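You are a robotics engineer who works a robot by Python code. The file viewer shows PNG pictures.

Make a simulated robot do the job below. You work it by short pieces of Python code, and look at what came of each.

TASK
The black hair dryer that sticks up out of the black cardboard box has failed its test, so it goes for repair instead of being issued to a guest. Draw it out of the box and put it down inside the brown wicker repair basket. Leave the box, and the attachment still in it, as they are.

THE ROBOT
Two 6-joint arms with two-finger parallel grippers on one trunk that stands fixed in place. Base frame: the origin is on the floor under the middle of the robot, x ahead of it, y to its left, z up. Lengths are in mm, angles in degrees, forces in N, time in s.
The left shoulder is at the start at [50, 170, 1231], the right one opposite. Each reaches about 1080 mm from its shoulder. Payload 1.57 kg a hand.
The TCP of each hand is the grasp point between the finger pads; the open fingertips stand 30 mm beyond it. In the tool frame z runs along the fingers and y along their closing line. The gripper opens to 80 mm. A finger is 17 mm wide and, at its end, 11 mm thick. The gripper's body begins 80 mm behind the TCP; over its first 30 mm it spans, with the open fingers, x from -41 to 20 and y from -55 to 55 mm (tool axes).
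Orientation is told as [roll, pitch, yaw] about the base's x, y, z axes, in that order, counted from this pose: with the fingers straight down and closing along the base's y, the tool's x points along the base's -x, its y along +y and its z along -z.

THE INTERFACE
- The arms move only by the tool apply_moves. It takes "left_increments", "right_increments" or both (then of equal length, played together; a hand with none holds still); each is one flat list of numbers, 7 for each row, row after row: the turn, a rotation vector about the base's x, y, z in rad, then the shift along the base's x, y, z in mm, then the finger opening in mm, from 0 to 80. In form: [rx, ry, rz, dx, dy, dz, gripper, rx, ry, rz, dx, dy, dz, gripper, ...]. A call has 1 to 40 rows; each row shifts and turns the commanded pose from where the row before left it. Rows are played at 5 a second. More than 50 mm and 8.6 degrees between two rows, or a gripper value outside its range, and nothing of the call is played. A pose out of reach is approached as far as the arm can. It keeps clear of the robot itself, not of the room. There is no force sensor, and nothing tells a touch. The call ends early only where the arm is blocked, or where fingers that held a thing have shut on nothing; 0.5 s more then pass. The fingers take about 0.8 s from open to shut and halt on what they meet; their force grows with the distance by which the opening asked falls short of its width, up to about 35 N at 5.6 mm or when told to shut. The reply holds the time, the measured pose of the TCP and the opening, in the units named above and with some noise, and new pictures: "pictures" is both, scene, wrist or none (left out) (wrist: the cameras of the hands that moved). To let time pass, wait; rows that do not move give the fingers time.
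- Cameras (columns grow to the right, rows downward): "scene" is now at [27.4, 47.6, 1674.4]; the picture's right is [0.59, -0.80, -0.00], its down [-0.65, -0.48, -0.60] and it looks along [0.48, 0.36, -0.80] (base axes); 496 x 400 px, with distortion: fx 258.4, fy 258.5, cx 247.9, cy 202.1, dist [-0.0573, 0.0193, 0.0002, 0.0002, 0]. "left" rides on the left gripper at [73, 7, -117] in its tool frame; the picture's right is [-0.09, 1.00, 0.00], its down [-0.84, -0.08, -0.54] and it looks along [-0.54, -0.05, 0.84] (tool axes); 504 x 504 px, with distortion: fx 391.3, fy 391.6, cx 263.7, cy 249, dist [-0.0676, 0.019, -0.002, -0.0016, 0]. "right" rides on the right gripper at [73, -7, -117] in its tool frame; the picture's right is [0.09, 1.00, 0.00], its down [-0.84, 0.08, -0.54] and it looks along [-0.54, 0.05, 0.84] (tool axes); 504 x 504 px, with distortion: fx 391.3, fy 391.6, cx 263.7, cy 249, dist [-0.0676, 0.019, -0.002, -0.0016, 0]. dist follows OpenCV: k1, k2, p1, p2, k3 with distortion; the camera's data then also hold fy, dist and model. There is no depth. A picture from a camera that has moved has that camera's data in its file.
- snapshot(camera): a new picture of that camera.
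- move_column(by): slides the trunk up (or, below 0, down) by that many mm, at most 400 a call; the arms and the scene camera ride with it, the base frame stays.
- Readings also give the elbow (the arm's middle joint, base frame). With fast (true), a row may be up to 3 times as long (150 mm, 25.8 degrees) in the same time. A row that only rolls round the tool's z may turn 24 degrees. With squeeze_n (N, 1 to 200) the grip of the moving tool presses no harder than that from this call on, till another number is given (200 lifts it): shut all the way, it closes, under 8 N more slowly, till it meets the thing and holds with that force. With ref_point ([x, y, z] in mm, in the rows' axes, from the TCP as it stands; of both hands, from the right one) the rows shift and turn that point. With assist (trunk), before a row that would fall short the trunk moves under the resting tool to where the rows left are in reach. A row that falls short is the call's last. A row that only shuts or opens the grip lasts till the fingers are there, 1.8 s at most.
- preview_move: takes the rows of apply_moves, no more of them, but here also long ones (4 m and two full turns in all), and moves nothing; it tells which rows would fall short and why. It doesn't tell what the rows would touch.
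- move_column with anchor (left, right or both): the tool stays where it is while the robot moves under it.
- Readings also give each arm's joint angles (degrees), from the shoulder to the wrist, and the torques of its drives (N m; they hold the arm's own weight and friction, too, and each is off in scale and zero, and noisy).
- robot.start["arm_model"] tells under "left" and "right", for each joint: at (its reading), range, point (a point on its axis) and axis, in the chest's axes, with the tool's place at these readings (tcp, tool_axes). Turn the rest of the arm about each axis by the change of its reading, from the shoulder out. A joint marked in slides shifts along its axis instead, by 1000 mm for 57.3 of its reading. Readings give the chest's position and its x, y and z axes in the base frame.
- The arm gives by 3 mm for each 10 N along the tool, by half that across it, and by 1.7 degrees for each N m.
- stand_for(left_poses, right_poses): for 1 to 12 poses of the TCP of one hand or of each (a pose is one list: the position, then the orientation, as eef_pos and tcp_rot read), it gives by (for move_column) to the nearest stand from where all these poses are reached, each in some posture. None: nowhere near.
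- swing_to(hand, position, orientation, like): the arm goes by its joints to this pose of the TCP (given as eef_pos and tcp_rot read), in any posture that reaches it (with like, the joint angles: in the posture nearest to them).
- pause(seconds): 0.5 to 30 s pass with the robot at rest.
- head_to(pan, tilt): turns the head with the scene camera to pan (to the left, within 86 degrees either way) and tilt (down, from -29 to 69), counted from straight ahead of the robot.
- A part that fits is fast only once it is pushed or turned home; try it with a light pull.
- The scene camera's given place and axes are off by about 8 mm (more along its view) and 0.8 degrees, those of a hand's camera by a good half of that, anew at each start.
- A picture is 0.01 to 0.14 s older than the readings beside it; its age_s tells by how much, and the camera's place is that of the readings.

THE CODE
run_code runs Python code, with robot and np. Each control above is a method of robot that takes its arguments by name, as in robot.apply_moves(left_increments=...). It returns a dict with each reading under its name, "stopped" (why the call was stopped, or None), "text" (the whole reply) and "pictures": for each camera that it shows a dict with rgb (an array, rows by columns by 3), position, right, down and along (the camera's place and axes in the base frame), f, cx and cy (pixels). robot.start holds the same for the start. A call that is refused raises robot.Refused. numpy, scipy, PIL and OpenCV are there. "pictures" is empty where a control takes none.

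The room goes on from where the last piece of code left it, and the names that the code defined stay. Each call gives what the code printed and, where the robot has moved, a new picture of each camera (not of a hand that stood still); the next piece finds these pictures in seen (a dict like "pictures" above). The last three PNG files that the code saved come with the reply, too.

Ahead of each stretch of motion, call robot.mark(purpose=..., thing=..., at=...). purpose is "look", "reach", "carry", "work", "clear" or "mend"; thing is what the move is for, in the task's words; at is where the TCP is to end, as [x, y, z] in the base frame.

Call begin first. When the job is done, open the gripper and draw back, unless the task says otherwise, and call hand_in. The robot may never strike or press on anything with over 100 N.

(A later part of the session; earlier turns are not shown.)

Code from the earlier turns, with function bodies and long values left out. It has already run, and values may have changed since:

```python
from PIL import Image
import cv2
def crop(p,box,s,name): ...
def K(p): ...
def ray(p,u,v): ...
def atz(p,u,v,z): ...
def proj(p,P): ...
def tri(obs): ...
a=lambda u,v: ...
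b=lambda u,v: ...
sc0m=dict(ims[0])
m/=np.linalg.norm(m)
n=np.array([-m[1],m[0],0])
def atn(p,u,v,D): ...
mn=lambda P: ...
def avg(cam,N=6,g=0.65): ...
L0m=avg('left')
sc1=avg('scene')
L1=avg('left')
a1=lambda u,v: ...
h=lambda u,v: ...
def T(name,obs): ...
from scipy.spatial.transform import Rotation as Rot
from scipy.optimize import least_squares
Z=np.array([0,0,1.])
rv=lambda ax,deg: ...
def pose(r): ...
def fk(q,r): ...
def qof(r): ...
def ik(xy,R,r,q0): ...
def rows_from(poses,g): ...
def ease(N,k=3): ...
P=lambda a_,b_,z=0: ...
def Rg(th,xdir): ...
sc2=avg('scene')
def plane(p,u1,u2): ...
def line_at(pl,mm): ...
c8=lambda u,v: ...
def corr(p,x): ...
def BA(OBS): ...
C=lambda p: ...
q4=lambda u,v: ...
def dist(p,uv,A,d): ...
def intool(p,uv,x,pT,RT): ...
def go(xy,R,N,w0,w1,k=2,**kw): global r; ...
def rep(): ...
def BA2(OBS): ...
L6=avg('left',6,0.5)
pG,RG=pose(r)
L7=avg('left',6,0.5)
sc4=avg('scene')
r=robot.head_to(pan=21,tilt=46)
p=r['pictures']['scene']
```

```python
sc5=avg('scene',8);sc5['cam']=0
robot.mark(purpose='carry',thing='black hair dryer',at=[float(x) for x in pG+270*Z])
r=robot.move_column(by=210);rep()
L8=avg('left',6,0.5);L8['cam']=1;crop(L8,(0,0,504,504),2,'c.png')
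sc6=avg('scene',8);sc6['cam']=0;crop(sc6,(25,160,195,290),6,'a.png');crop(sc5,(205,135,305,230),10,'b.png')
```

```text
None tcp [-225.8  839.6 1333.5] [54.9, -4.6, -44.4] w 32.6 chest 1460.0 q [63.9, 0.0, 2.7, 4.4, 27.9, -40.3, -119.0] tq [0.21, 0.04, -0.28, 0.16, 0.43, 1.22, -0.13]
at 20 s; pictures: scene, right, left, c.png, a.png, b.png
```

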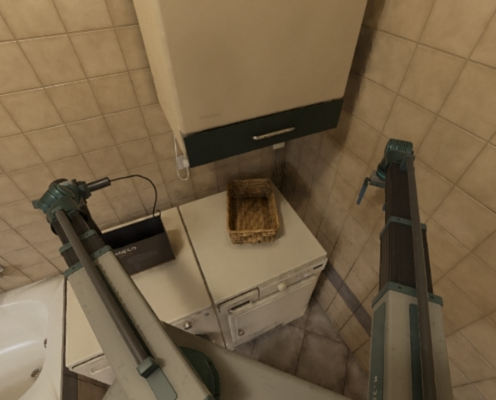

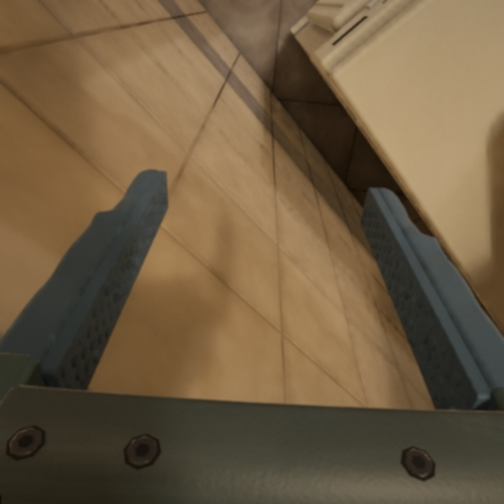

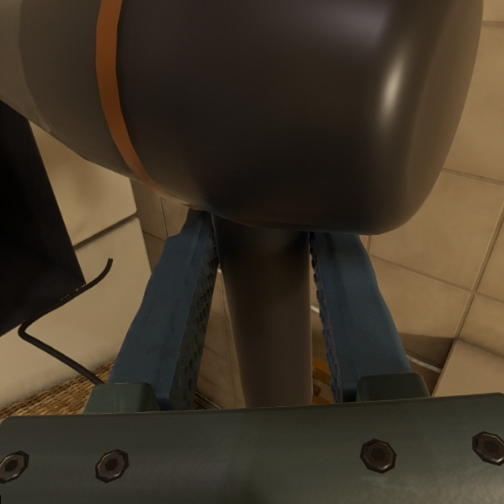

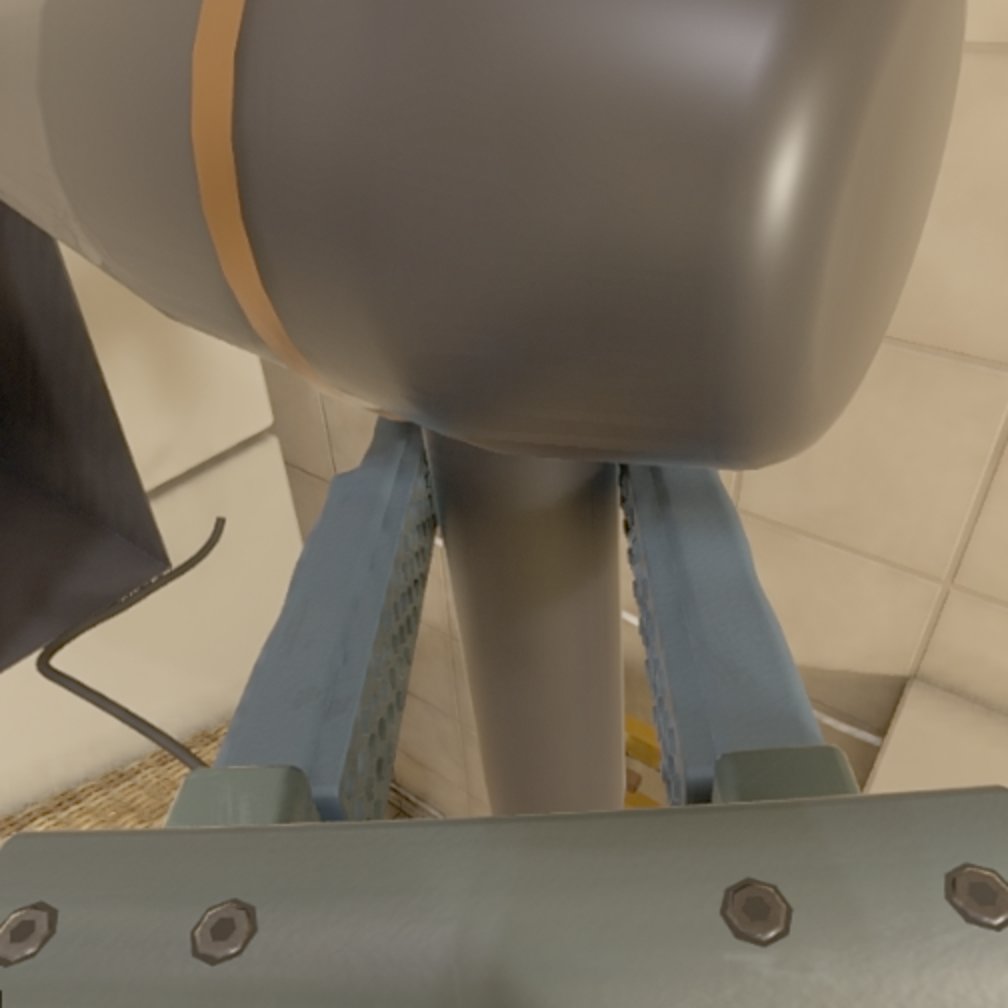

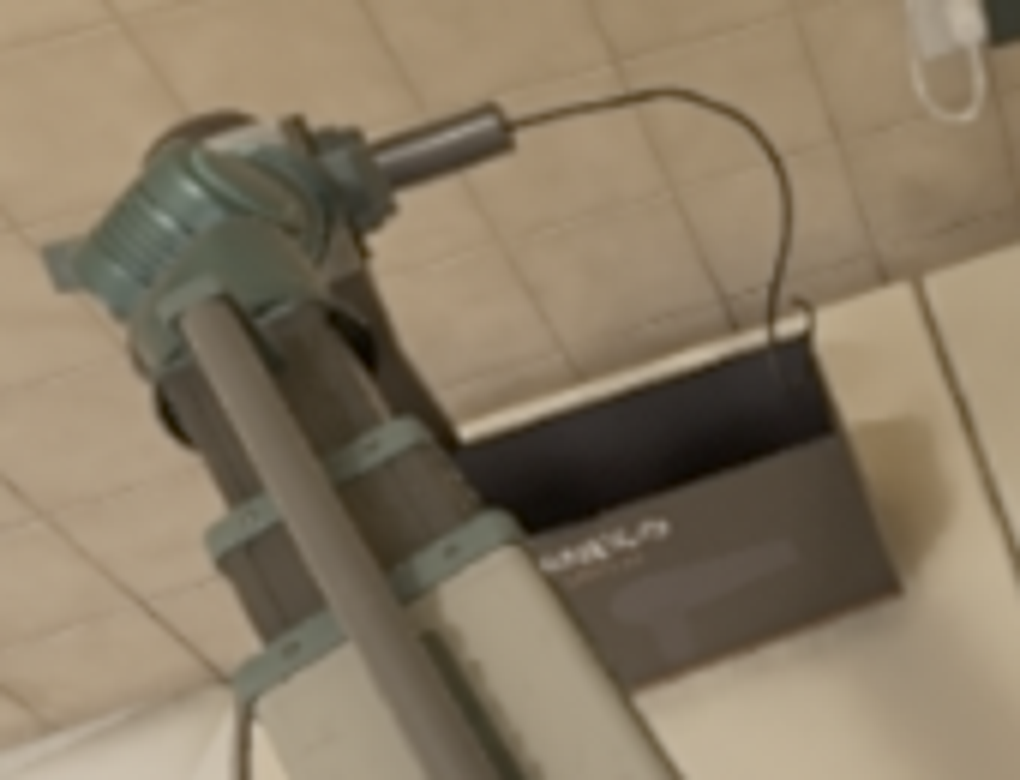

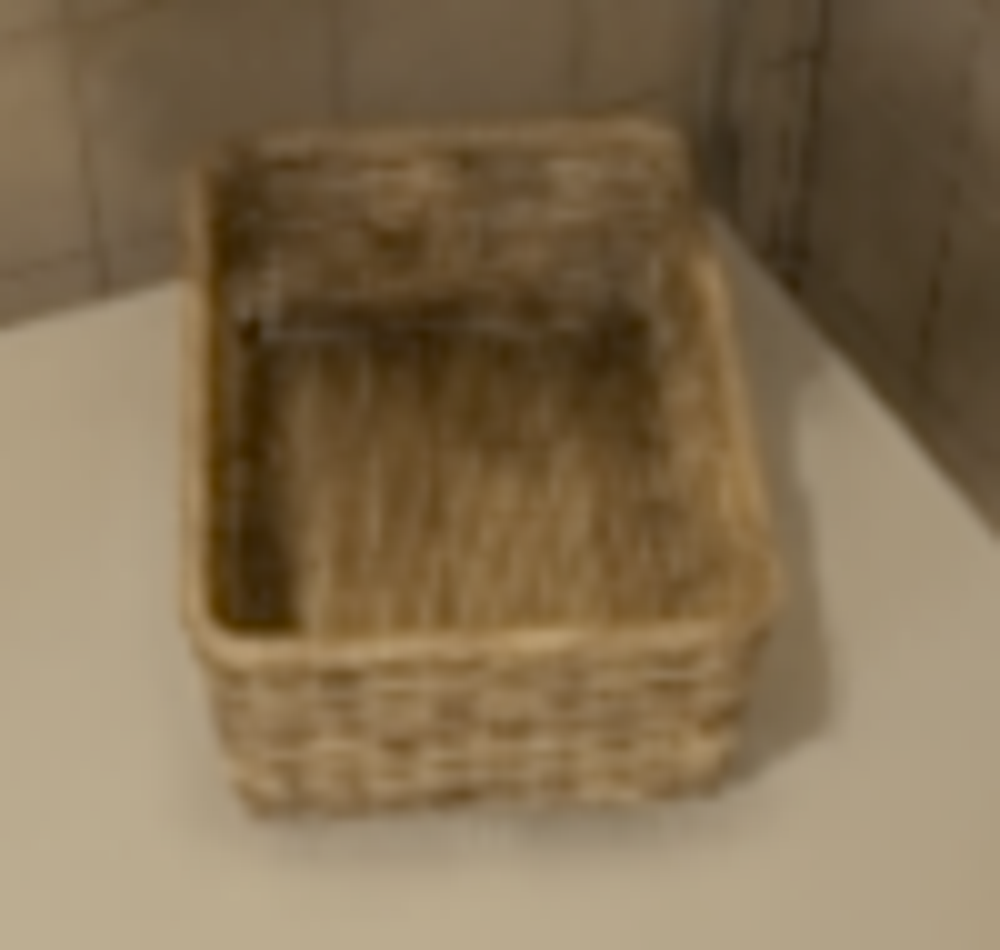

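```python
b10=lambda u,v:(205+u/10-.5,135+v/10-.5); a6=lambda u,v:(25+u/6-.5,160+v/6-.5)
# basket rim centre line: sides 0 near,1 right,2 far,3 left
RO=[(sc5,b10(300,652),0),(sc5,b10(680,632),0),(sc5,b10(762,540),1),(sc5,b10(710,280),1),(sc5,b10(620,128),2),(sc5,b10(300,141),2),(sc5,b10(196,250),3),(sc5,b10(196,570),3),
(sc2,c8(220,588),0),(sc2,c8(520,632),0),(sc2,c8(600,560),1),(sc2,c8(602,340),1),(sc2,c8(540,202),2),(sc2,c8(290,168),2),(sc2,c8(192,260),3),(sc2,c8(150,490),3),
(L0m,h(600,128),0),(L0m,h(840,8),0),(L0m,h(545,410),1),(L0m,h(770,780),1),(L1,h(600,88),0),(L1,h(740,8),0),(L1,h(540,285),1),(L1,h(755,680),1),(L1,h(850,778),2)]
def bk(x):
    an=np.radians(x[2]);u=P(np.sin(an),np.cos(an));v=P(np.cos(an),-np.sin(an));return P(x[0],x[1]),u,v
def fb(x):
    c,u,v=bk(x);o=[]
    for p,uv,sd in RO:
        Q=atz(C(p),*uv,x[5])-c
        o.append([Q@u+x[3]/2,Q@v-x[4]/2,Q@u-x[3]/2,Q@v+x[4]/2][sd]/(3 if p['cam']==0 else 1.5))
    return o
s=least_squares(fb,[400,860,23,340,230,955]);BX=s.x;print(BX,s.fun)
Bc,Bu,Bv=bk(BX);inb=lambda Q:np.array([(Q-Bc)@Bu,(Q-Bc)@Bv,Q[...,2]]).T
for z in (840,850): print([inb(atz(C(sc5),*b10(*uv),z)) for uv in [(245,815),(728,795)]],[inb(atz(C(sc5),*b10(*uv),z+8)) for uv in [(245,345),(650,335)]],[inb(atz(C(L1),*h(*uv),z+8)) for uv in [(960,540),(600,250),(700,440),(780,600)]],[inb(atz(C(L0m),*h(*uv),z+8)) for uv in [(600,270),(700,450),(830,720)]])
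T('bend',[(C(sc6),*a6(785,420)),(C(L8),*h(43,663))]);T('end',[(C(sc6),*a6(793,298)),(C(L8),*h(221,518))])
print('handle end',mn(atn(C(sc6),*a6(508,127),840)),'nozzle edge',mn(atn(C(sc6),*a6(462,445),840)),mn(atn(C(sc6),*a6(395,345),840)))
# floor of basket by stereo
g0=cv2.cvtColor(L0m['rgb'],cv2.COLOR_RGB2GRAY).astype(np.float32);g1=cv2.cvtColor(L1['rgb'],cv2.COLOR_RGB2GRAY).astype(np.float32)
uv=np.array([(u,v) for u in range(380,495,2) for v in range(80,165,2)],float)
D=np.array([ray(C(L0m),*x) for x in uv]);o=C(L0m)['position']
res=[]
for z in range(830,885,2):
    w=proj(C(L1),o+D*((z-o[2])/D[:,2])[:,None]).astype(np.float32)
    res.append((max(np.corrcoef(g0[uv[:,1].astype(int),uv[:,0].astype(int)],cv2.remap(g1,w[None,:,0]+dx,w[None,:,1]+dy,1)[0])[0,1] for dx in np.arange(-3,3.1,.5,dtype=np.float32) for dy in np.arange(-3,3.1,.5,dtype=np.float32)).round(3).item(),z))
print(sorted(res)[::-1][:5])
```

```text
[396.1 839.9  22.7 341.6 238.  964.8] [ 0.1  0.7 -1.  -0.9  0.8  0.5  0.1  0.8 -0.3  0.7 -0.7 -1.3  1.5  1.4
 -0.9  0.  -1.7 -0.2  0.7 -0.4  0.6  0.7  0.9  0.8 -2.1]
[array([-148.4, -104.2,  840. ]), array([-149.6,  107.4,  840. ])] [array([ 160.3, -102.6,  848. ]), array([155.5, 106.6, 848. ])] [array([155.7,  -9.6, 848. ]), array([-96. , 104.1, 848. ]), array([ 19.5, 101.3, 848. ]), array([146.7,  99.5, 848. ])] [array([-113.9,  102.3,  848. ]), array([-28.3,  98.7, 848. ]), array([156.5,  98.7, 848. ])]
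[array([-156.8, -103.6,  850. ]), array([-158. ,  105.6,  850. ])] [array([ 148.3, -102.1,  858. ]), array([143.4, 104.7, 858. ])] [array([146.1,  -7. , 858. ]), array([-98.7, 103.6, 858. ]), array([ 13.6, 100.8, 858. ]), array([137.3,  99.2, 858. ])] [array([-116.9,  101.6,  858. ]), array([-34.4,  98.2, 858. ]), array([143.7,  98.2, 858. ])]
bend [ 511.2  618.6 1077.6] [ -57.6  800.4 1077.6] [11.4, 11.4]
end [ 618.4  699.  1041.6] [ -35.6  932.6 1041.6] [0.4, 0.4]
handle end [-141.2  840.  1334.9] nozzle edge [-260.4  840.  1101.2] [-258.7  840.  1203.3]
[(0.957, 846), (0.955, 850), (0.955, 844), (0.953, 840), (0.95, 848)]
at 20 s; pictures: none, as the robot has not moved
```

```python
from scipy.optimize import minimize
from scipy.interpolate import CubicSpline
from PIL import ImageDraw
tot=lambda Q:(np.atleast_2d(Q)-pG)@RG
way=np.array([P(*x) for x in [(-143,840,1067),(-90,850,1060),(-35,859,1052),(-5,860,1020),(10,855,960),(2,835,890),(3,830,850),(22,880,845),(30,940,845),(25,975,845)]])
sl=np.r_[0,np.cumsum(np.linalg.norm(np.diff(way,axis=0),axis=1))];print(sl[-1])
NC=18;cord0=tot(CubicSpline(sl,way)(np.linspace(0,sl[-1],NC+1)));seg0=np.diff(cord0,axis=0)
def cord(p,R,c):
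    th=np.zeros((NC,3))
    for it in range(60):
        A=R;pts=[p+R@cord0[0]];As=[];dR=Rot.from_rotvec(th).as_matrix()
        for i in range(NC):
            A=A@dR[i];As.append(A);pts.append(pts[-1]+A@seg0[i])
        pts=np.array(pts);mid=(pts[1:]+pts[:-1])/2
        M=np.array([As[i].T@np.cross((mid[i:]-pts[i]).sum(0),-Z) for i in range(NC)])
        if np.abs(c*M-th).max()<1e-3:break
        th+=0.4*(c*M-th)
    return pts
def over(p,box,s,name,curves):
    im=Image.fromarray(p['rgb']).crop(box);im=im.resize((im.width*s,im.height*s),Image.BICUBIC);d=ImageDraw.Draw(im)
    for Q,col in curves:
        w=(proj(C(p),Q)+.5-box[:2])*s
        for x,y in w:
            if abs(x)<5000 and abs(y)<5000: d.ellipse([x-2,y-2,x+2,y+2],fill=col)
    im.save(name)
prof=[(-58,25),(-50,34),(-25,40),(0,42),(20,43),(50,38),(90,29),(130,24),(170,23),(215,22)]
O_t=tot(P(-280,843,1062))[0];d_t=RG.T@(-Z)
def dryer_pts(O_t,d_t):
    e1=np.cross(d_t,[1,0,0]);e1/=np.linalg.norm(e1);e2=np.cross(d_t,e1);an=np.linspace(0,2*np.pi,16,endpoint=False)
    B=[O_t+s*d_t+rr*(np.cos(t)*e1+np.sin(t)*e2) for s,rr in prof for t in an]
    H=[np.array([x,16*np.cos(t),3+16*np.sin(t)]) for x in (-30,-85) for t in an]
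    return np.array(B+H)
DP=dryer_pts(O_t,d_t)
p8,R8=pose(r)
cv_=[(cord(p8,R8,c),col) for c,col in [(2e-5,'red'),(5e-5,'lime'),(1e-4,'cyan')]]+[(p8+DP@R8.T,'yellow')]
over(sc6,(25,160,195,290),6,'a.png',cv_);over(L8,(0,0,504,504),2,'c.png',cv_)
over(sc0m,(100,100,250,210),7,'b.png',[(pG+cord0@RG.T,'red'),(pG+DP@RG.T,'yellow')])
```

```text
479.7842927084813
at 20 s; pictures: a.png, c.png, b.png
```

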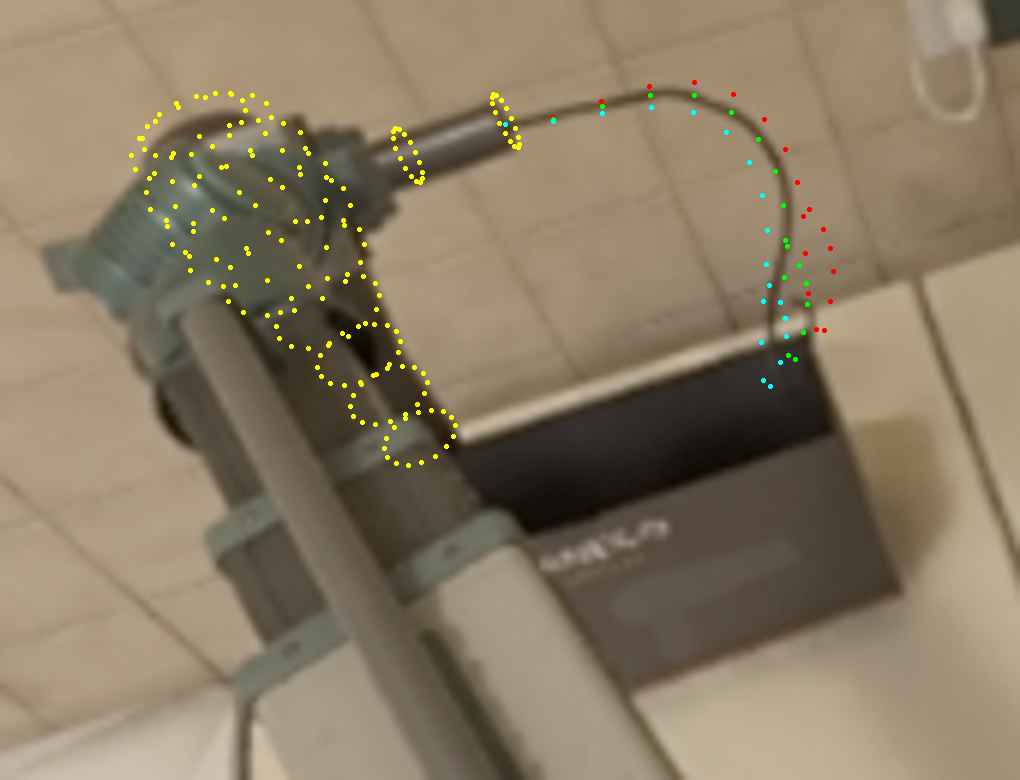

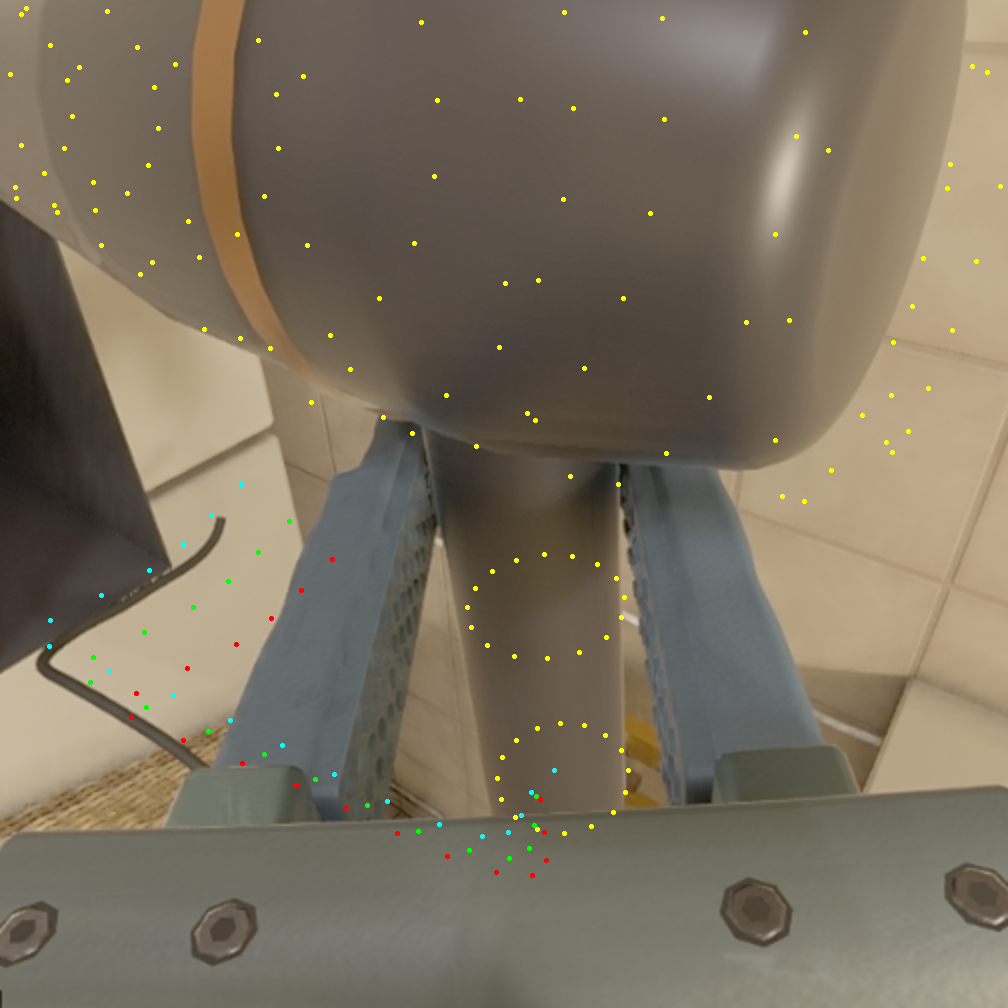

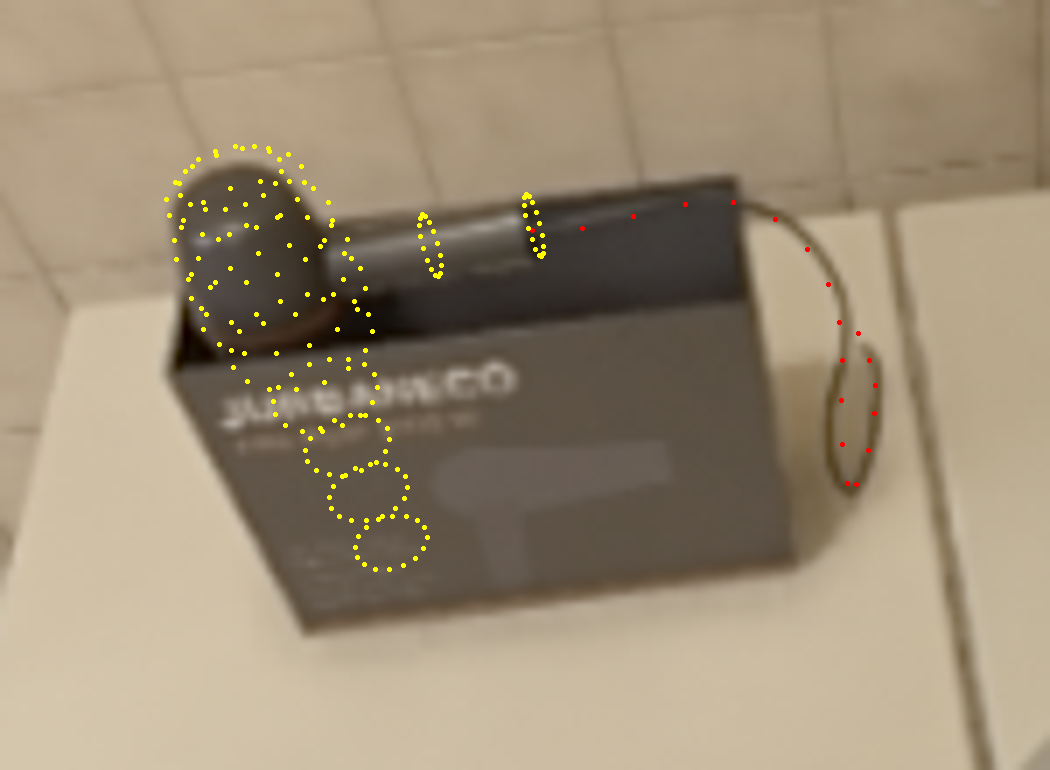

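```python
prof=[(-52,22),(-46,32),(-25,38),(0,41),(20,41),(50,38),(90,29),(130,24),(170,23),(217,23)]
O_t=tot(P(-281,843,1062))[0];DP=dryer_pts(O_t,d_t)
T('boilL',[(C(sc0m),*h(505,91)),(C(sc1),*h(505,163)),(C(sc5),176,104),(C(sc6),190,168)])
T('boilhandle',[(C(sc0m),*h(692,30)),(C(sc1),*h(674,112)),(C(sc5),255,69),(C(sc6),254,139)])
def Rplace(pitch,rho,yaw):
    u=rv(Z,yaw)@Bu;v=rv(Z,yaw)@Bv
    d=u*np.cos(np.radians(pitch))-Z*np.sin(np.radians(pitch));up=np.cross(v,d)
    e=v*np.cos(np.radians(rho))-up*np.sin(np.radians(rho))
    et=np.array([1.,0,0]);et=et-(et@d_t)*d_t;et/=np.linalg.norm(et)
    return np.stack([d,e,np.cross(d,e)],1)@np.stack([d_t,et,np.cross(d_t,et)],1).T
import itertools
GP=np.array([[x,y,z] for x in (-41,-10,20) for y in (-50,0,50) for z in (-80,-95,-110,-140)]+[[x,y,z] for x in (-9,9) for y in (-31,31) for z in (28,0,-40,-70)]+[[73+x,7+y,-122+z] for x,y,z in itertools.product((-16,16),repeat=3)],float)
def boxd(Q,lo,hi):
    Q=np.stack([Q@m,Q@n,Q[:,2]],1);return np.linalg.norm(np.maximum(0,np.maximum(np.array(lo)-Q,Q-np.array(hi))),axis=1).min().round(0).item()
def audit(p,R):
    cd=cord(p,R,6e-5);D=p+DP@R.T;G=p+GP@R.T;W=(p-220*R[:,2])[None]
    bo=([105,675,1405],[700,1200,2500]);bx=([-335,778,800],[-33,900,1052])
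    print(mn(p),'tilt',np.degrees(np.arccos(-R[2,2])).round(),'boiler',boxd(np.r_[D,G],*bo),boxd(W,*bo),boxd(cd,*bo),'box',boxd(D,*bx),boxd(cd,*bx),'cord nmax',(cd@n).max().round(),'end',mn(cd[-1]))
Rf=Rplace(6,10,0)
q0=ik(*pose(r),r,qof(r));q1=ik(P(330,690),Rf,r,[10,600,0,-60,80]);print(q0,q1)
for s_ in np.linspace(0,1,11): audit(*fk(q0+(q1-q0)*s_,r))
print(inb(cord(*fk(q1,r),6e-5)))
```

```text
boilL [ 561.2  424.9 1403.4] [ 112.3  694.9 1403.4] [1.4, 0.7, 0.9, 1.4]
boilhandle [ 694.   261.5 1463.4] [ 321.2  668.5 1463.4] [3.0, 1.4, 2.3, 1.3]
[  63.7  526.    27.5  -40.2 -118.7] [  2.  583.7 -22.6 -67.5 117.3]
[-225.8  839.6 1334.6] tilt 55.0 boiler 252.0 343.0 179.0 box 64.0 22.0 cord nmax 957.0 end [ -33.1  957.  1064. ]
[-159.5  848.5 1322.1] tilt 51.0 boiler 191.0 289.0 113.0 box 40.0 105.0 cord nmax 981.0 end [  43.9  980.8 1089.4]
[ -94.6  850.5 1310.5] tilt 47.0 boiler 136.0 233.0 67.0 box 33.0 181.0 cord nmax 1006.0 end [ 102.4 1005.9 1107.3]
[ -31.8  846.3 1300. ] tilt 43.0 boiler 92.0 175.0 51.0 box 95.0 227.0 cord nmax 1030.0 end [ 142.9 1029.8 1114.9]
[  28.5  836.5 1290.8] tilt 39.0 boiler 36.0 116.0 53.0 box 154.0 255.0 cord nmax 1048.0 end [ 166.9 1047.5 1111.6]
[  86.   821.7 1283.1] tilt 36.0 boiler 0.0 57.0 65.0 box 184.0 265.0 cord nmax 1054.0 end [ 177.3 1053.8 1099.6]
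[ 140.6  802.6 1277.2] tilt 33.0 boiler 0.0 0.0 82.0 box 220.0 258.0 cord nmax 1048.0 end [ 178.1 1044.8 1082.7]
[ 192.2  779.5 1273.1] tilt 31.0 boiler 0.0 7.0 96.0 box 266.0 239.0 cord nmax 1037.0 end [ 173.7 1018.6 1065. ]
[ 241.   752.9 1271. ] tilt 30.0 boiler 0.0 32.0 106.0 box 318.0 215.0 cord nmax 1022.0 end [ 168.6  975.6 1049.2]
[ 286.9  723.  1271. ] tilt 30.0 boiler 0.0 63.0 113.0 box 334.0 201.0 cord nmax 990.0 end [ 167.4  917.7 1035.9]
[ 330.   690.  1273.1] tilt 31.0 boiler 5.0 100.0 119.0 box 361.0 205.0 cord nmax 935.0 end [ 174.   848.  1023.9]
[[-166.   -85.8 1286.4]
 [-160.  -110.6 1281.7]
 [-160.2 -137.4 1274.8]
 [-161.1 -163.9 1266.3]
 [-157.4 -187.7 1255.9]
 [-144.8 -206.3 1242.6]
 [-126.2 -218.9 1226.6]
 [-105.4 -225.2 1210. ]
 [ -83.9 -226.5 1194.7]
 [ -62.1 -223.8 1182.3]
 [ -39.  -219.2 1171.3]
 [ -12.8 -214.8 1159.1]
 [  11.6 -212.9 1143.6]
 [  13.6 -215.4 1124.4]
 [  -5.7 -220.6 1102.5]
 [ -27.3 -223.6 1081. ]
 [ -44.5 -222.4 1061.1]
 [ -60.4 -217.1 1042.4]
 [ -78.1 -208.  1023.9]]
at 20 s; pictures: none, as the robot has not moved
```

```python
q1=ik(P(305,640),Rf,r,[10,600,0,-60,80]);print(q1)
def qp(s_):
    q=q0+(q1-q0)*s_;q[1]-=55*np.sin(np.pi*s_);return q
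for s_ in np.linspace(0,1,15): audit(*fk(qp(s_),r))
rows=rows_from([fk(qp(s_),r) for s_ in ease(32,4)],0)
print(robot.preview_move(left_increments=rows)['text'])
```

```text
[  0.1 530.8 -23.3 -68.3 119.1]
[-225.8  839.6 1334.6] tilt 55.0 boiler 252.0 343.0 179.0 box 64.0 22.0 cord nmax 957.0 end [ -33.1  957.  1064. ]
[-173.2  831.1 1325.4] tilt 52.0 boiler 204.0 301.0 126.0 box 45.0 84.0 cord nmax 958.0 end [  29.2  957.9 1082.6]
[-123.9  819.  1316.7] tilt 49.0 boiler 159.0 259.0 85.0 box 35.0 135.0 cord nmax 960.0 end [  79.3  959.7 1098. ]
[ -78.   804.3 1308.4] tilt 46.0 boiler 122.0 220.0 60.0 box 35.0 172.0 cord nmax 963.0 end [ 117.3  962.8 1108.5]
[ -35.6  788.1 1300.8] tilt 43.0 boiler 93.0 182.0 52.0 box 94.0 199.0 cord nmax 967.0 end [ 143.8  966.7 1113.6]
[   3.8  771.5 1293.8] tilt 41.0 boiler 60.0 147.0 50.0 box 143.0 214.0 cord nmax 970.0 end [ 159.9  970.3 1113. ]
[  40.4  755.  1287.6] tilt 38.0 boiler 26.0 116.0 57.0 box 168.0 220.0 cord nmax 972.0 end [ 166.9  972.2 1107.1]
[  75.1  739.2 1282.3] tilt 36.0 boiler 0.0 90.0 67.0 box 192.0 217.0 cord nmax 971.0 end [ 167.   970.6 1097.4]
[ 108.3  724.4 1277.8] tilt 34.0 boiler 0.0 75.0 79.0 box 218.0 208.0 cord nmax 965.0 end [ 162.2  964.3 1085.4]
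[ 140.8  710.5 1274.4] tilt 32.0 boiler 0.0 77.0 90.0 box 248.0 196.0 cord nmax 961.0 end [ 154.8  952.3 1072.7]
[ 173.1  697.3 1271.9] tilt 31.0 boiler 0.0 88.0 99.0 box 280.0 183.0 cord nmax 956.0 end [ 147.   934.2 1060.6]
[ 205.6  684.2 1270.6] tilt 30.0 boiler 7.0 100.0 106.0 box 298.0 174.0 cord nmax 952.0 end [ 140.9  909.6 1049.7]
[ 238.5  670.8 1270.3] tilt 30.0 boiler 8.0 114.0 111.0 box 311.0 171.0 cord nmax 941.0 end [ 138.3  878.4 1040.3]
[ 271.7  656.3 1271.1] tilt 30.0 boiler 20.0 130.0 115.0 box 329.0 174.0 cord nmax 919.0 end [ 140.6  841.1 1031.9]
[ 305.   640.  1273.1] tilt 31.0 boiler 37.0 150.0 119.0 box 354.0 180.0 cord nmax 885.0 end [ 149.   798.  1023.9]
max step 6.0 26.1
every row is in reach
at 20 s; pictures: scene
```

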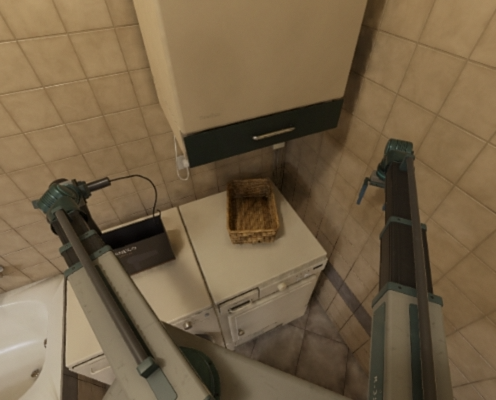

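```python
def qp(s_):
    q=q0+(q1-q0)*s_;q[1]-=105*np.sin(np.pi*s_);q[3]+=2*np.sin(2*np.pi*s_);return q
for s_ in np.linspace(0,1,15): audit(*fk(qp(s_),r))
rows=rows_from([fk(qp(s_),r) for s_ in ease(32,4)],0)
print(robot.preview_move(left_increments=rows)['text'])
```

```text
[-225.8  839.6 1334.6] tilt 55.0 boiler 252.0 343.0 179.0 box 64.0 22.0 cord nmax 957.0 end [ -33.1  957.  1064. ]
[-172.2  822.2 1327.7] tilt 53.0 boiler 202.0 299.0 124.0 box 47.0 83.0 cord nmax 951.0 end [  29.5  951.5 1085.3]
[-122.8  801.4 1320.7] tilt 50.0 boiler 157.0 259.0 81.0 box 38.0 132.0 cord nmax 946.0 end [  79.6  945.7 1103.7]
[ -77.8  778.4 1313.5] tilt 48.0 boiler 120.0 224.0 54.0 box 45.0 169.0 cord nmax 940.0 end [ 117.2  940.4 1116.8]
[ -37.1  754.6 1305.7] tilt 45.0 boiler 92.0 194.0 43.0 box 108.0 193.0 cord nmax 936.0 end [ 142.5  935.9 1123.1]
[  -0.6  731.2 1297.6] tilt 42.0 boiler 64.0 169.0 44.0 box 157.0 204.0 cord nmax 932.0 end [ 156.   932.  1121.3]
[  32.3  709.6 1289.7] tilt 39.0 boiler 38.0 149.0 53.0 box 184.0 203.0 cord nmax 928.0 end [ 159.3  927.7 1112.1]
[  62.6  690.8 1282.3] tilt 36.0 boiler 26.0 134.0 67.0 box 208.0 194.0 cord nmax 922.0 end [ 154.5  922.1 1097.4]
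[  91.6  675.7 1276. ] tilt 33.0 boiler 27.0 123.0 83.0 box 232.0 180.0 cord nmax 915.0 end [ 144.6  914.4 1080.4]
[ 120.6  664.6 1271.3] tilt 31.0 boiler 26.0 119.0 96.0 box 257.0 166.0 cord nmax 913.0 end [ 132.8  904.1 1064.4]
[ 151.2  657.2 1268.4] tilt 29.0 boiler 24.0 122.0 105.0 box 280.0 156.0 cord nmax 914.0 end [ 122.5  891.  1051.5]
[ 184.6  652.7 1267.3] tilt 28.0 boiler 23.0 126.0 110.0 box 287.0 150.0 cord nmax 919.0 end [ 117.   874.6 1042.3]
[ 221.5  649.6 1267.8] tilt 29.0 boiler 24.0 131.0 113.0 box 302.0 152.0 cord nmax 918.0 end [ 118.7  854.2 1035.8]
[ 261.9  646.  1269.9] tilt 30.0 boiler 29.0 138.0 116.0 box 324.0 162.0 cord nmax 908.0 end [ 129.2  829.  1030.3]
[ 305.   640.  1273.1] tilt 31.0 boiler 37.0 150.0 119.0 box 354.0 180.0 cord nmax 885.0 end [ 149.   798.  1023.9]
max step 5.9 27.4
every row is in reach
at 20 s; pictures: scene
```

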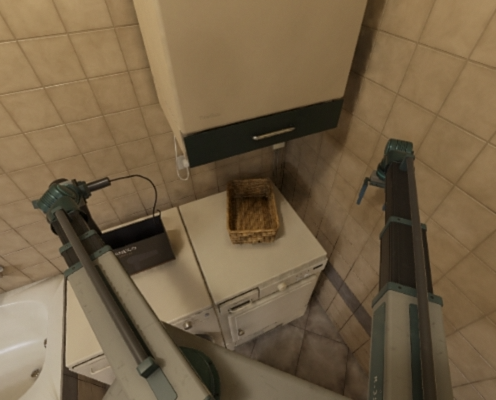

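```python
robot.mark(purpose='carry',thing='black hair dryer',at=[float(x) for x in fk(q1,r)[0]])
r=robot.apply_moves(left_increments=rows);rep()
p9,R9=pose(r)
L9=avg('left',6,0.5);L9['cam']=1
sc7=avg('scene',8);sc7['cam']=0
cv_=[(cord(p9,R9,6e-5),'red'),(p9+DP[::2]@R9.T,'yellow')]
over(sc7,(160,130,340,280),6,'a.png',cv_);crop(sc7,(160,130,340,280),6,'b.png');crop(L9,(0,0,504,504),2,'c.png')
```

```text
None tcp [ 304.6  638.6 1271.1] [-29.8, -10.6, 117.3] w 32.6 chest 1460.2 q [-0.1, 0.0, 3.2, 4.2, -23.5, -68.3, 119.1] tq [0.34, 0.05, -0.49, 0.1, -0.61, 0.8, 0.07]
at 27 s; pictures: scene, left, a.png, b.png, c.png
```

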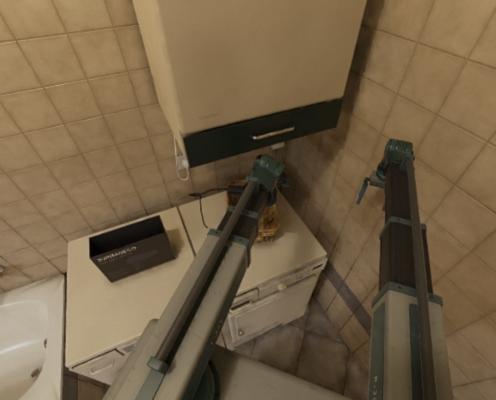

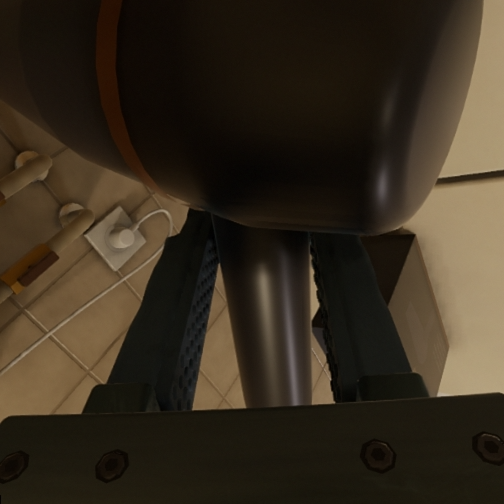

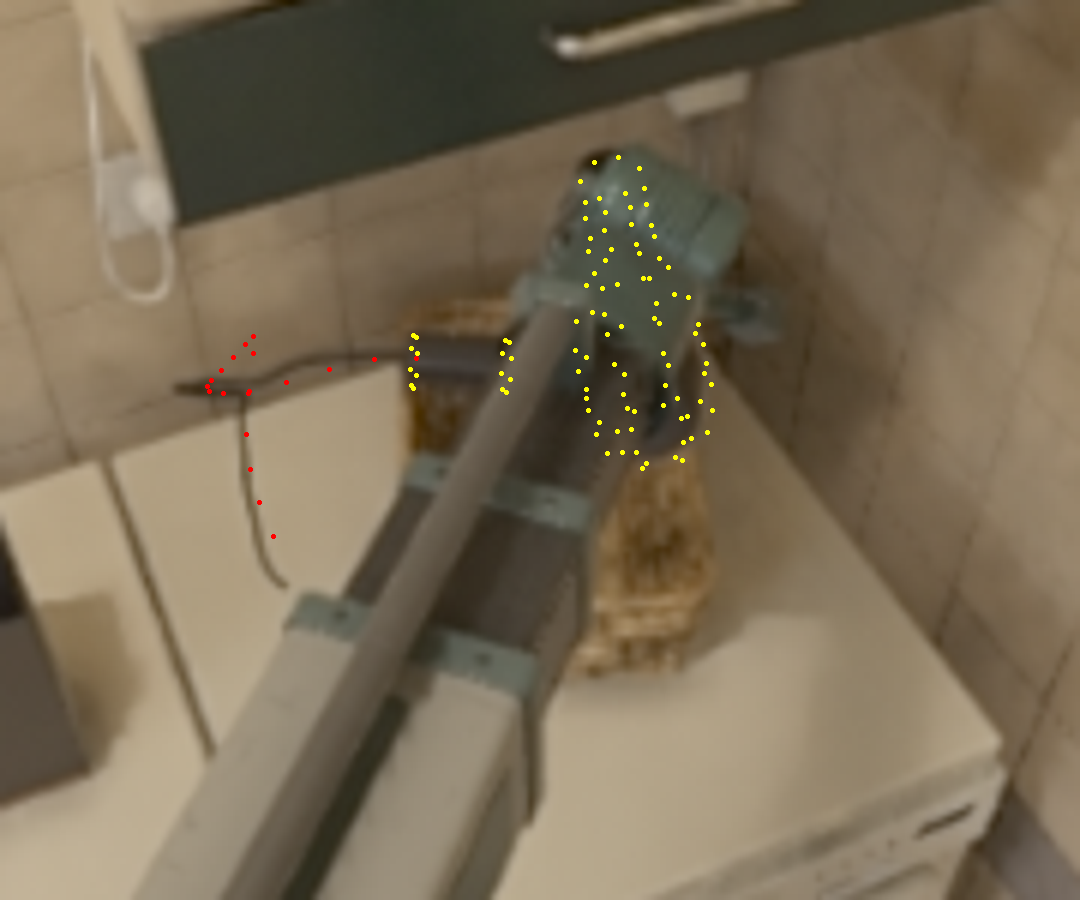

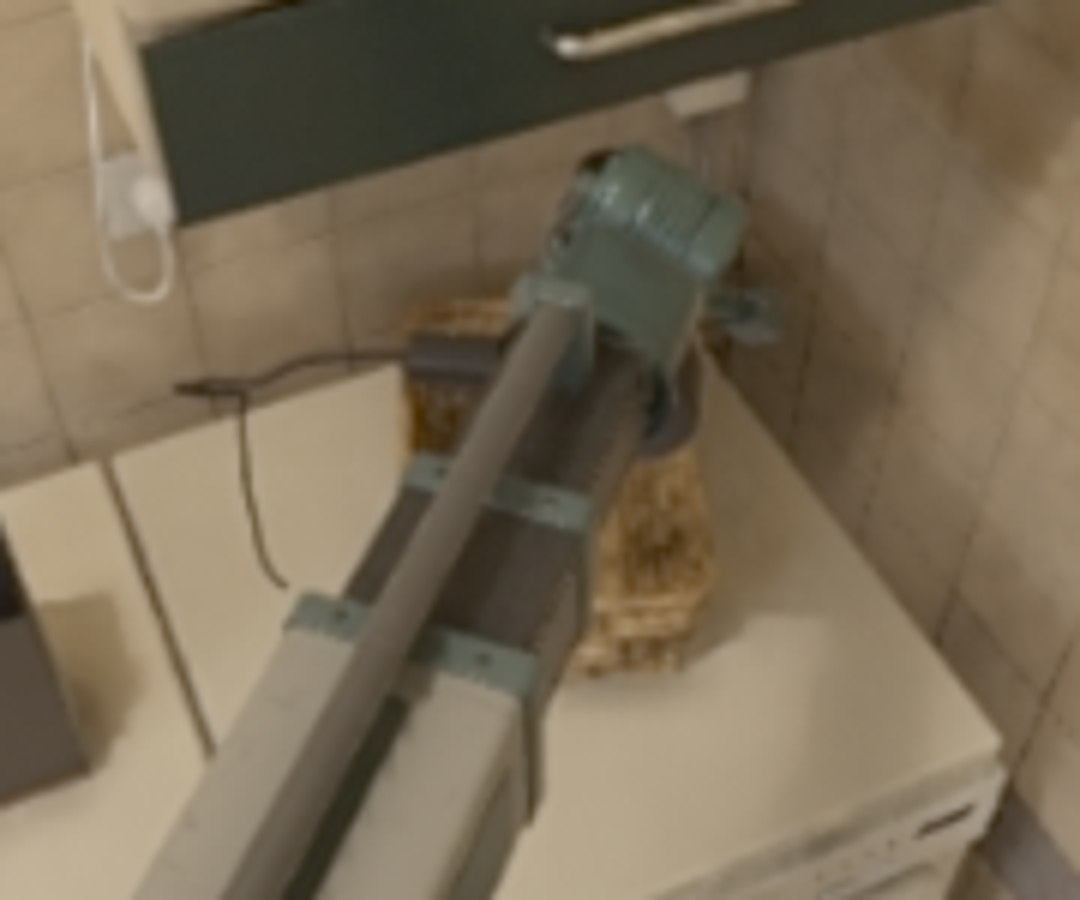

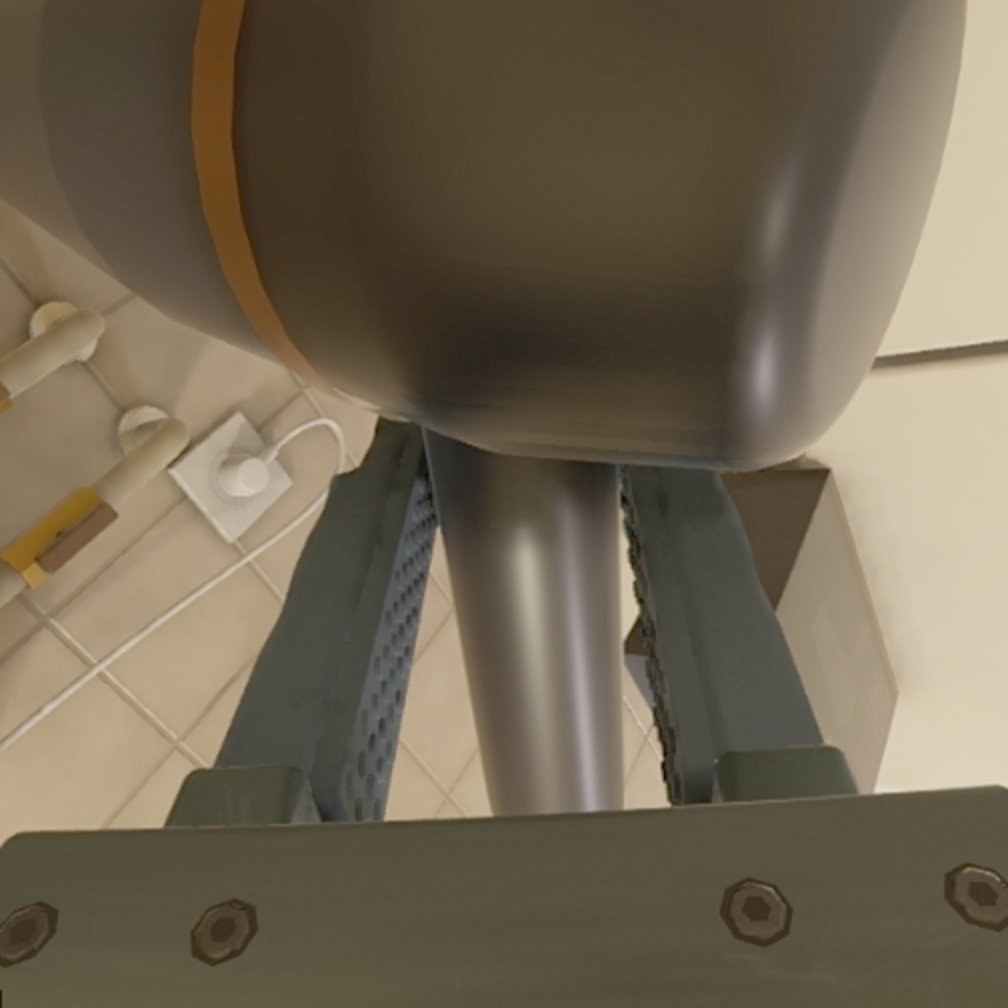

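```python
print(intool(C(L9),h(5,838),20,p9,R9),intool(C(L9),h(520,812),20,p9,R9))
def GPw(w):
    return np.array([[x,y,z] for x in np.linspace(-41,20,5) for y in np.linspace(-47,47,7) for z in np.arange(-80,-141,-5)]+[[x,y,z] for x in (-9,9) for y in (-w/2-15,w/2+15) for z in np.arange(0,-81,-5)]+[[x,y,30] for x in (-9,9) for y in (-w/2-11,w/2+11)],float)
CP=np.array([[73+x,7+y,-120+z] for x,y,z in itertools.product((-16,-8,0,8,16),repeat=3)],float)
def wall(Q):
    q=inb(Q);t=np.clip((q[:,2]-850)/115,0,1);out=[]
    for s_ in (q[:,0]+151+13*t,101+11*t-q[:,1],151+13*t-q[:,0],q[:,1]+101+11*t):
        dz=q[:,2]-972;out.append(np.where(dz>0,np.hypot(np.maximum(s_,0),dz),s_).min())
    return np.array(out)
for pit,rho,yaw in [(5,10,0),(6,15,0),(8,10,0),(7,12,4),(7,12,8),(7,15,8),(7,12,12)]:
    R=Rplace(pit,rho,yaw);z=850-(DP@R.T)[:,2].min()
    for u_,v_ in [(-88,-3),(-85,0)]:
        p=Bc+u_*Bu+v_*Bv+z*Z
        print((pit,rho,yaw,u_,v_),z.round(),'rear z',(p+DP[:96]@R.T)[:,2].min().round(),'dry',wall(p+DP@R.T),'grip',wall(p+GPw(48)@R.T)[:2],'cam',wall(p+CP@R.T)[:2])
```

```text
[ 20.  -39.6 -80.3] [ 20.    2.7 -79.6]
(5, 10, 0, -88, -3) 904.0 rear z 850.0 dry [12.5 13.7 24.5 15.9] grip [-18.3  73.7] cam [5.4 7.2]
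(5, 10, 0, -85, 0) 904.0 rear z 850.0 dry [15.5 10.7 21.5 18.9] grip [-15.3  70.8] cam [7.8 4.2]
(6, 15, 0, -88, -3) 912.0 rear z 853.0 dry [11.9 15.7 25.9 17.5] grip [-15.1  69.2] cam [5.9 2.3]
(6, 15, 0, -85, 0) 912.0 rear z 853.0 dry [14.9 12.7 22.9 20.5] grip [-12.1  66.3] cam [ 7.7 -0.7]
(8, 10, 0, -88, -3) 915.0 rear z 859.0 dry [12.5 14.6 26.3 17. ] grip [-6.5 77.2] cam [14.8 10.9]
(8, 10, 0, -85, 0) 915.0 rear z 859.0 dry [15.5 11.6 23.3 20. ] grip [-3.5 74.2] cam [17.6  8.6]
(7, 12, 4, -88, -3) 913.0 rear z 856.0 dry [15.8 15.3 21.7 17.2] grip [-8.5 67.4] cam [16.8  2.7]
(7, 12, 4, -85, 0) 913.0 rear z 856.0 dry [18.8 12.3 18.7 20.2] grip [-5.5 64.5] cam [19.6 -0.3]
(7, 12, 8, -88, -3) 913.0 rear z 856.0 dry [19.2 15.7 18.1 17.5] grip [-8.2 61.3] cam [22.3 -1. ]
(7, 12, 8, -85, 0) 913.0 rear z 856.0 dry [22.2 12.7 15.1 20.5] grip [-5.2 58.4] cam [24.8 -4. ]
(7, 15, 8, -88, -3) 916.0 rear z 856.0 dry [18.8 16.7 18.5 18.4] grip [-4.9 58.2] cam [21.5 -3.6]
(7, 15, 8, -85, 0) 916.0 rear z 856.0 dry [21.8 13.7 15.5 21.4] grip [-1.9 55.4] cam [24.1 -6.6]
(7, 12, 12, -88, -3) 913.0 rear z 856.0 dry [22.6 14.9 15.5 18.3] grip [-8.9 55.4] cam [27.6 -4.1]
(7, 12, 12, -85, 0) 913.0 rear z 856.0 dry [25.6 11.9 12.5 21.3] grip [-5.9 52.5] cam [30.2 -7.1]
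at 27 s; pictures: none, as the robot has not moved
```

```python
def GPw(w):
    return np.array([[x,y,z] for x in np.linspace(-41,20,5) for y in np.linspace(-42,42,7) for z in np.arange(-80,-141,-4)]+[[x,y,z] for x in (-9,9) for y in (-w/2-15,w/2+15) for z in np.arange(0,-91,-5)]+[[x,y,30] for x in (-9,9) for y in (-w/2-11,w/2+11)],float)
G46=GPw(46);res=[]
for pit,rho,yaw in itertools.product((6,7,8),(4,8,12),(0,4,8,12)):
    R=Rplace(pit,rho,yaw);z=850-(DP@R.T)[:,2].min();best=None
    for u_,v_ in itertools.product(range(-88,-69,2),range(-12,5,2)):
        p=Bc+u_*Bu+v_*Bv+z*Z
        c_=np.r_[wall(p+DP@R.T),wall(p+G46@R.T)[:1],wall(p+CP@R.T)[:2]]
        if best is None or c_.min()>best[0]: best=(c_.min(),pit,rho,yaw,u_,v_,z,c_)
    res.append(best)
for pit in (6,7,8):
    for x in sorted([x for x in res if x[1]==pit],key=lambda x:-x[0])[:4]: print(np.array(x[:7]),x[7])
crop(sc7,(245,145,295,215),14,'a.png');over(sc7,(245,145,295,215),14,'b.png',[(p9+DP@R9.T,'yellow'),(p9+CP[[0,4,20,24,100,104,120,124]]@R9.T,'red')])
```

```text
[  7.1   6.   12.    0.  -70.  -12.  909.3] [30.2 23.6  7.6  7.7  7.1 22.6 14.2]
[  7.    6.    8.    0.  -70.   -2.  905.8] [30.6 12.5  7.3 17.   7.  25.1  9.7]
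[  5.8   6.   12.    4.  -74.  -12.  909.3] [29.7 23.9  7.1  7.8  5.8 25.7  9.7]
[  5.    6.    4.    0.  -70.    4.  902.2] [31.   5.9  6.9 22.6  5.  26.7  8.3]
[  9.1   7.   12.    0.  -72.   -6.  913. ] [28.2 17.9 10.3 14.   9.1 24.3  9.9]
[  8.8   7.    8.    0.  -72.   -6.  909.5] [28.7 16.8  9.8 13.3  8.8 27.1 14.1]
[  7.7   7.   12.    4.  -74.  -10.  913. ] [29.8 22.3  7.7 10.2  9.3 29.1  9.7]
[  7.4   7.    4.    0.  -70.  -10.  905.9] [31.1 20.2  7.4  8.9  8.6 30.4 23.1]
[ 10.6   8.   12.    0.  -74.   -6.  916.7] [26.3 18.2 12.6 14.4 10.6 25.8 10.9]
[ 10.6   8.    8.    0.  -74.   -2.  913.2] [26.8 13.2 12.1 17.7 10.6 28.7 12.8]
[ 10.4   8.   12.    4.  -76.  -10.  916.7] [27.8 22.6 10.4 10.5 10.9 30.8 10.8]
[  9.6   8.    4.    0.  -72.   -8.  909.7] [29.3 18.5  9.6 11.3 10.4 32.  23.2]
at 27 s; pictures: a.png, b.png
```

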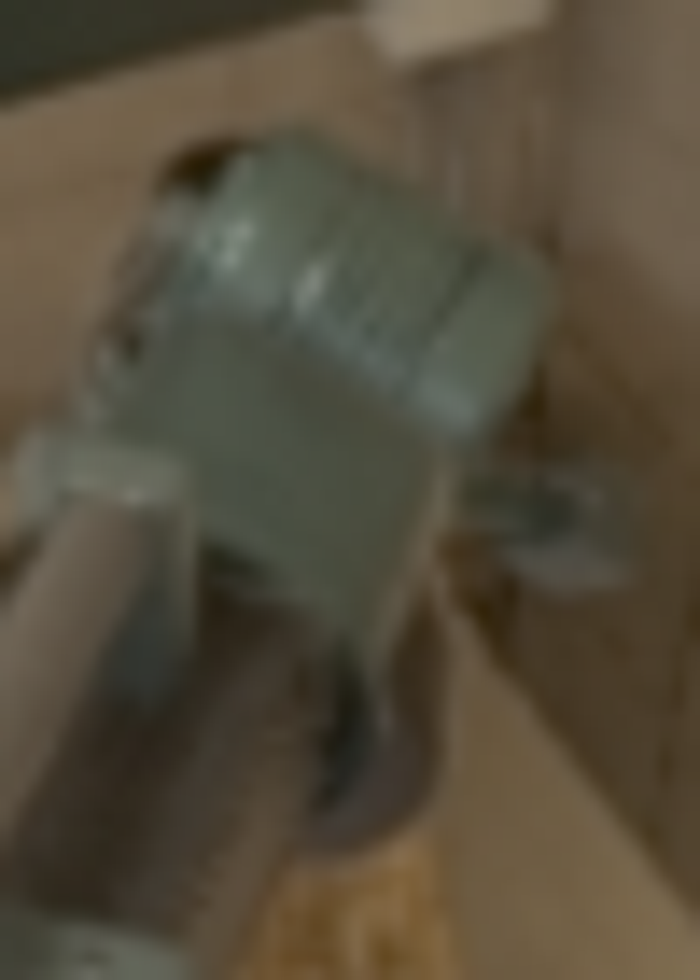

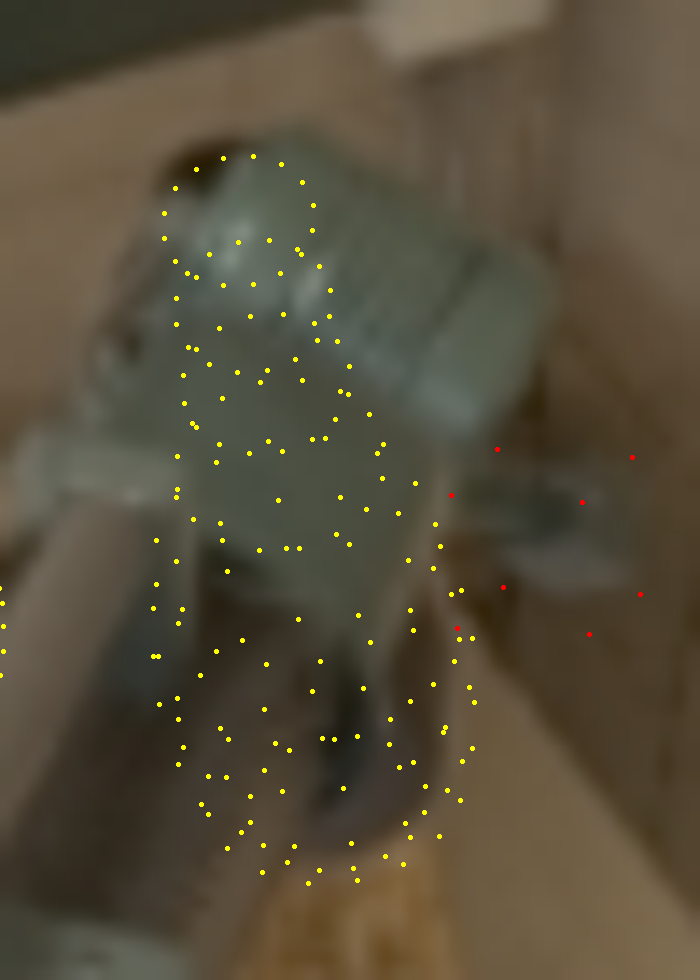

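```python
Rf=Rplace(7.5,10,0);pf=Bc-75*Bu-3*Bv+913*Z
robot.mark(purpose='carry',thing='black hair dryer',at=[float(x) for x in pf])
r=robot.move_column(by=-140);rep()
go(pf,Rf,8,0,0)
r=robot.move_column(by=-135);rep()
def show(tag=''):
    global Lx,sx
    p_,R_=pose(r);print('basket frame',inb(p_))
    Lx=avg('left',6,0.5);Lx['cam']=1;sx=avg('scene',8);sx['cam']=0
    rimp=np.array([Bc+a_*171*Bu+b_*119*Bv+965*Z for a_ in np.linspace(-1,1,21) for b_ in (-1,1)]+[Bc+a_*171*Bu+b_*119*Bv+965*Z for b_ in np.linspace(-1,1,15) for a_ in (-1,1)])
    cl=C(Lx);vis=[q for q in rimp if (q-cl['position'])@cl['along']/np.linalg.norm(q-cl['position'])>0.7]
    u0,v0=proj(C(sx),Bc+950*Z)[0].astype(int);box=(u0-80,v0-60,u0+60,v0+70)
    over(sx,box,7,'a.png',[(rimp,'red'),(p_+DP[::4]@R_.T,'yellow')]);crop(sx,box,7,'b.png');over(Lx,(0,0,504,504),2,'c.png',[(np.array(vis),'red')] if vis else [])
show()
```

```text
None tcp [ 305.   638.5 1132.6] [-30.0, -10.4, 117.7] w 32.6 chest 1320.5 q [-0.1, 0.0, 3.2, 4.2, -23.6, -68.2, 119.6] tq [0.4, 0.04, 0.18, 0.15, -0.54, 0.76, 0.07]
max step 0.3 24.6
None tcp [ 364.7  771.3 1128. ] [-28.4, -10.5, 117.1] w 32.6 chest 1320.5 q [4.9, 0.0, 7.3, 8.2, -20.8, -67.6, 113.8] tq [-0.36, 0.06, -0.29, -0.27, -0.52, 0.84, 0.1]
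None tcp [365.5 771.5 994.6] [-28.4, -10.6, 117.1] w 32.6 chest 1184.6 q [4.8, 0.0, 7.3, 8.2, -20.9, -67.6, 113.8] tq [0.34, 0.04, 0.1, 0.12, -0.43, 0.75, 0.09]
basket frame [-74.9  -1.9 994.6]
at 35 s; pictures: scene, right, left, a.png, b.png, c.png
```

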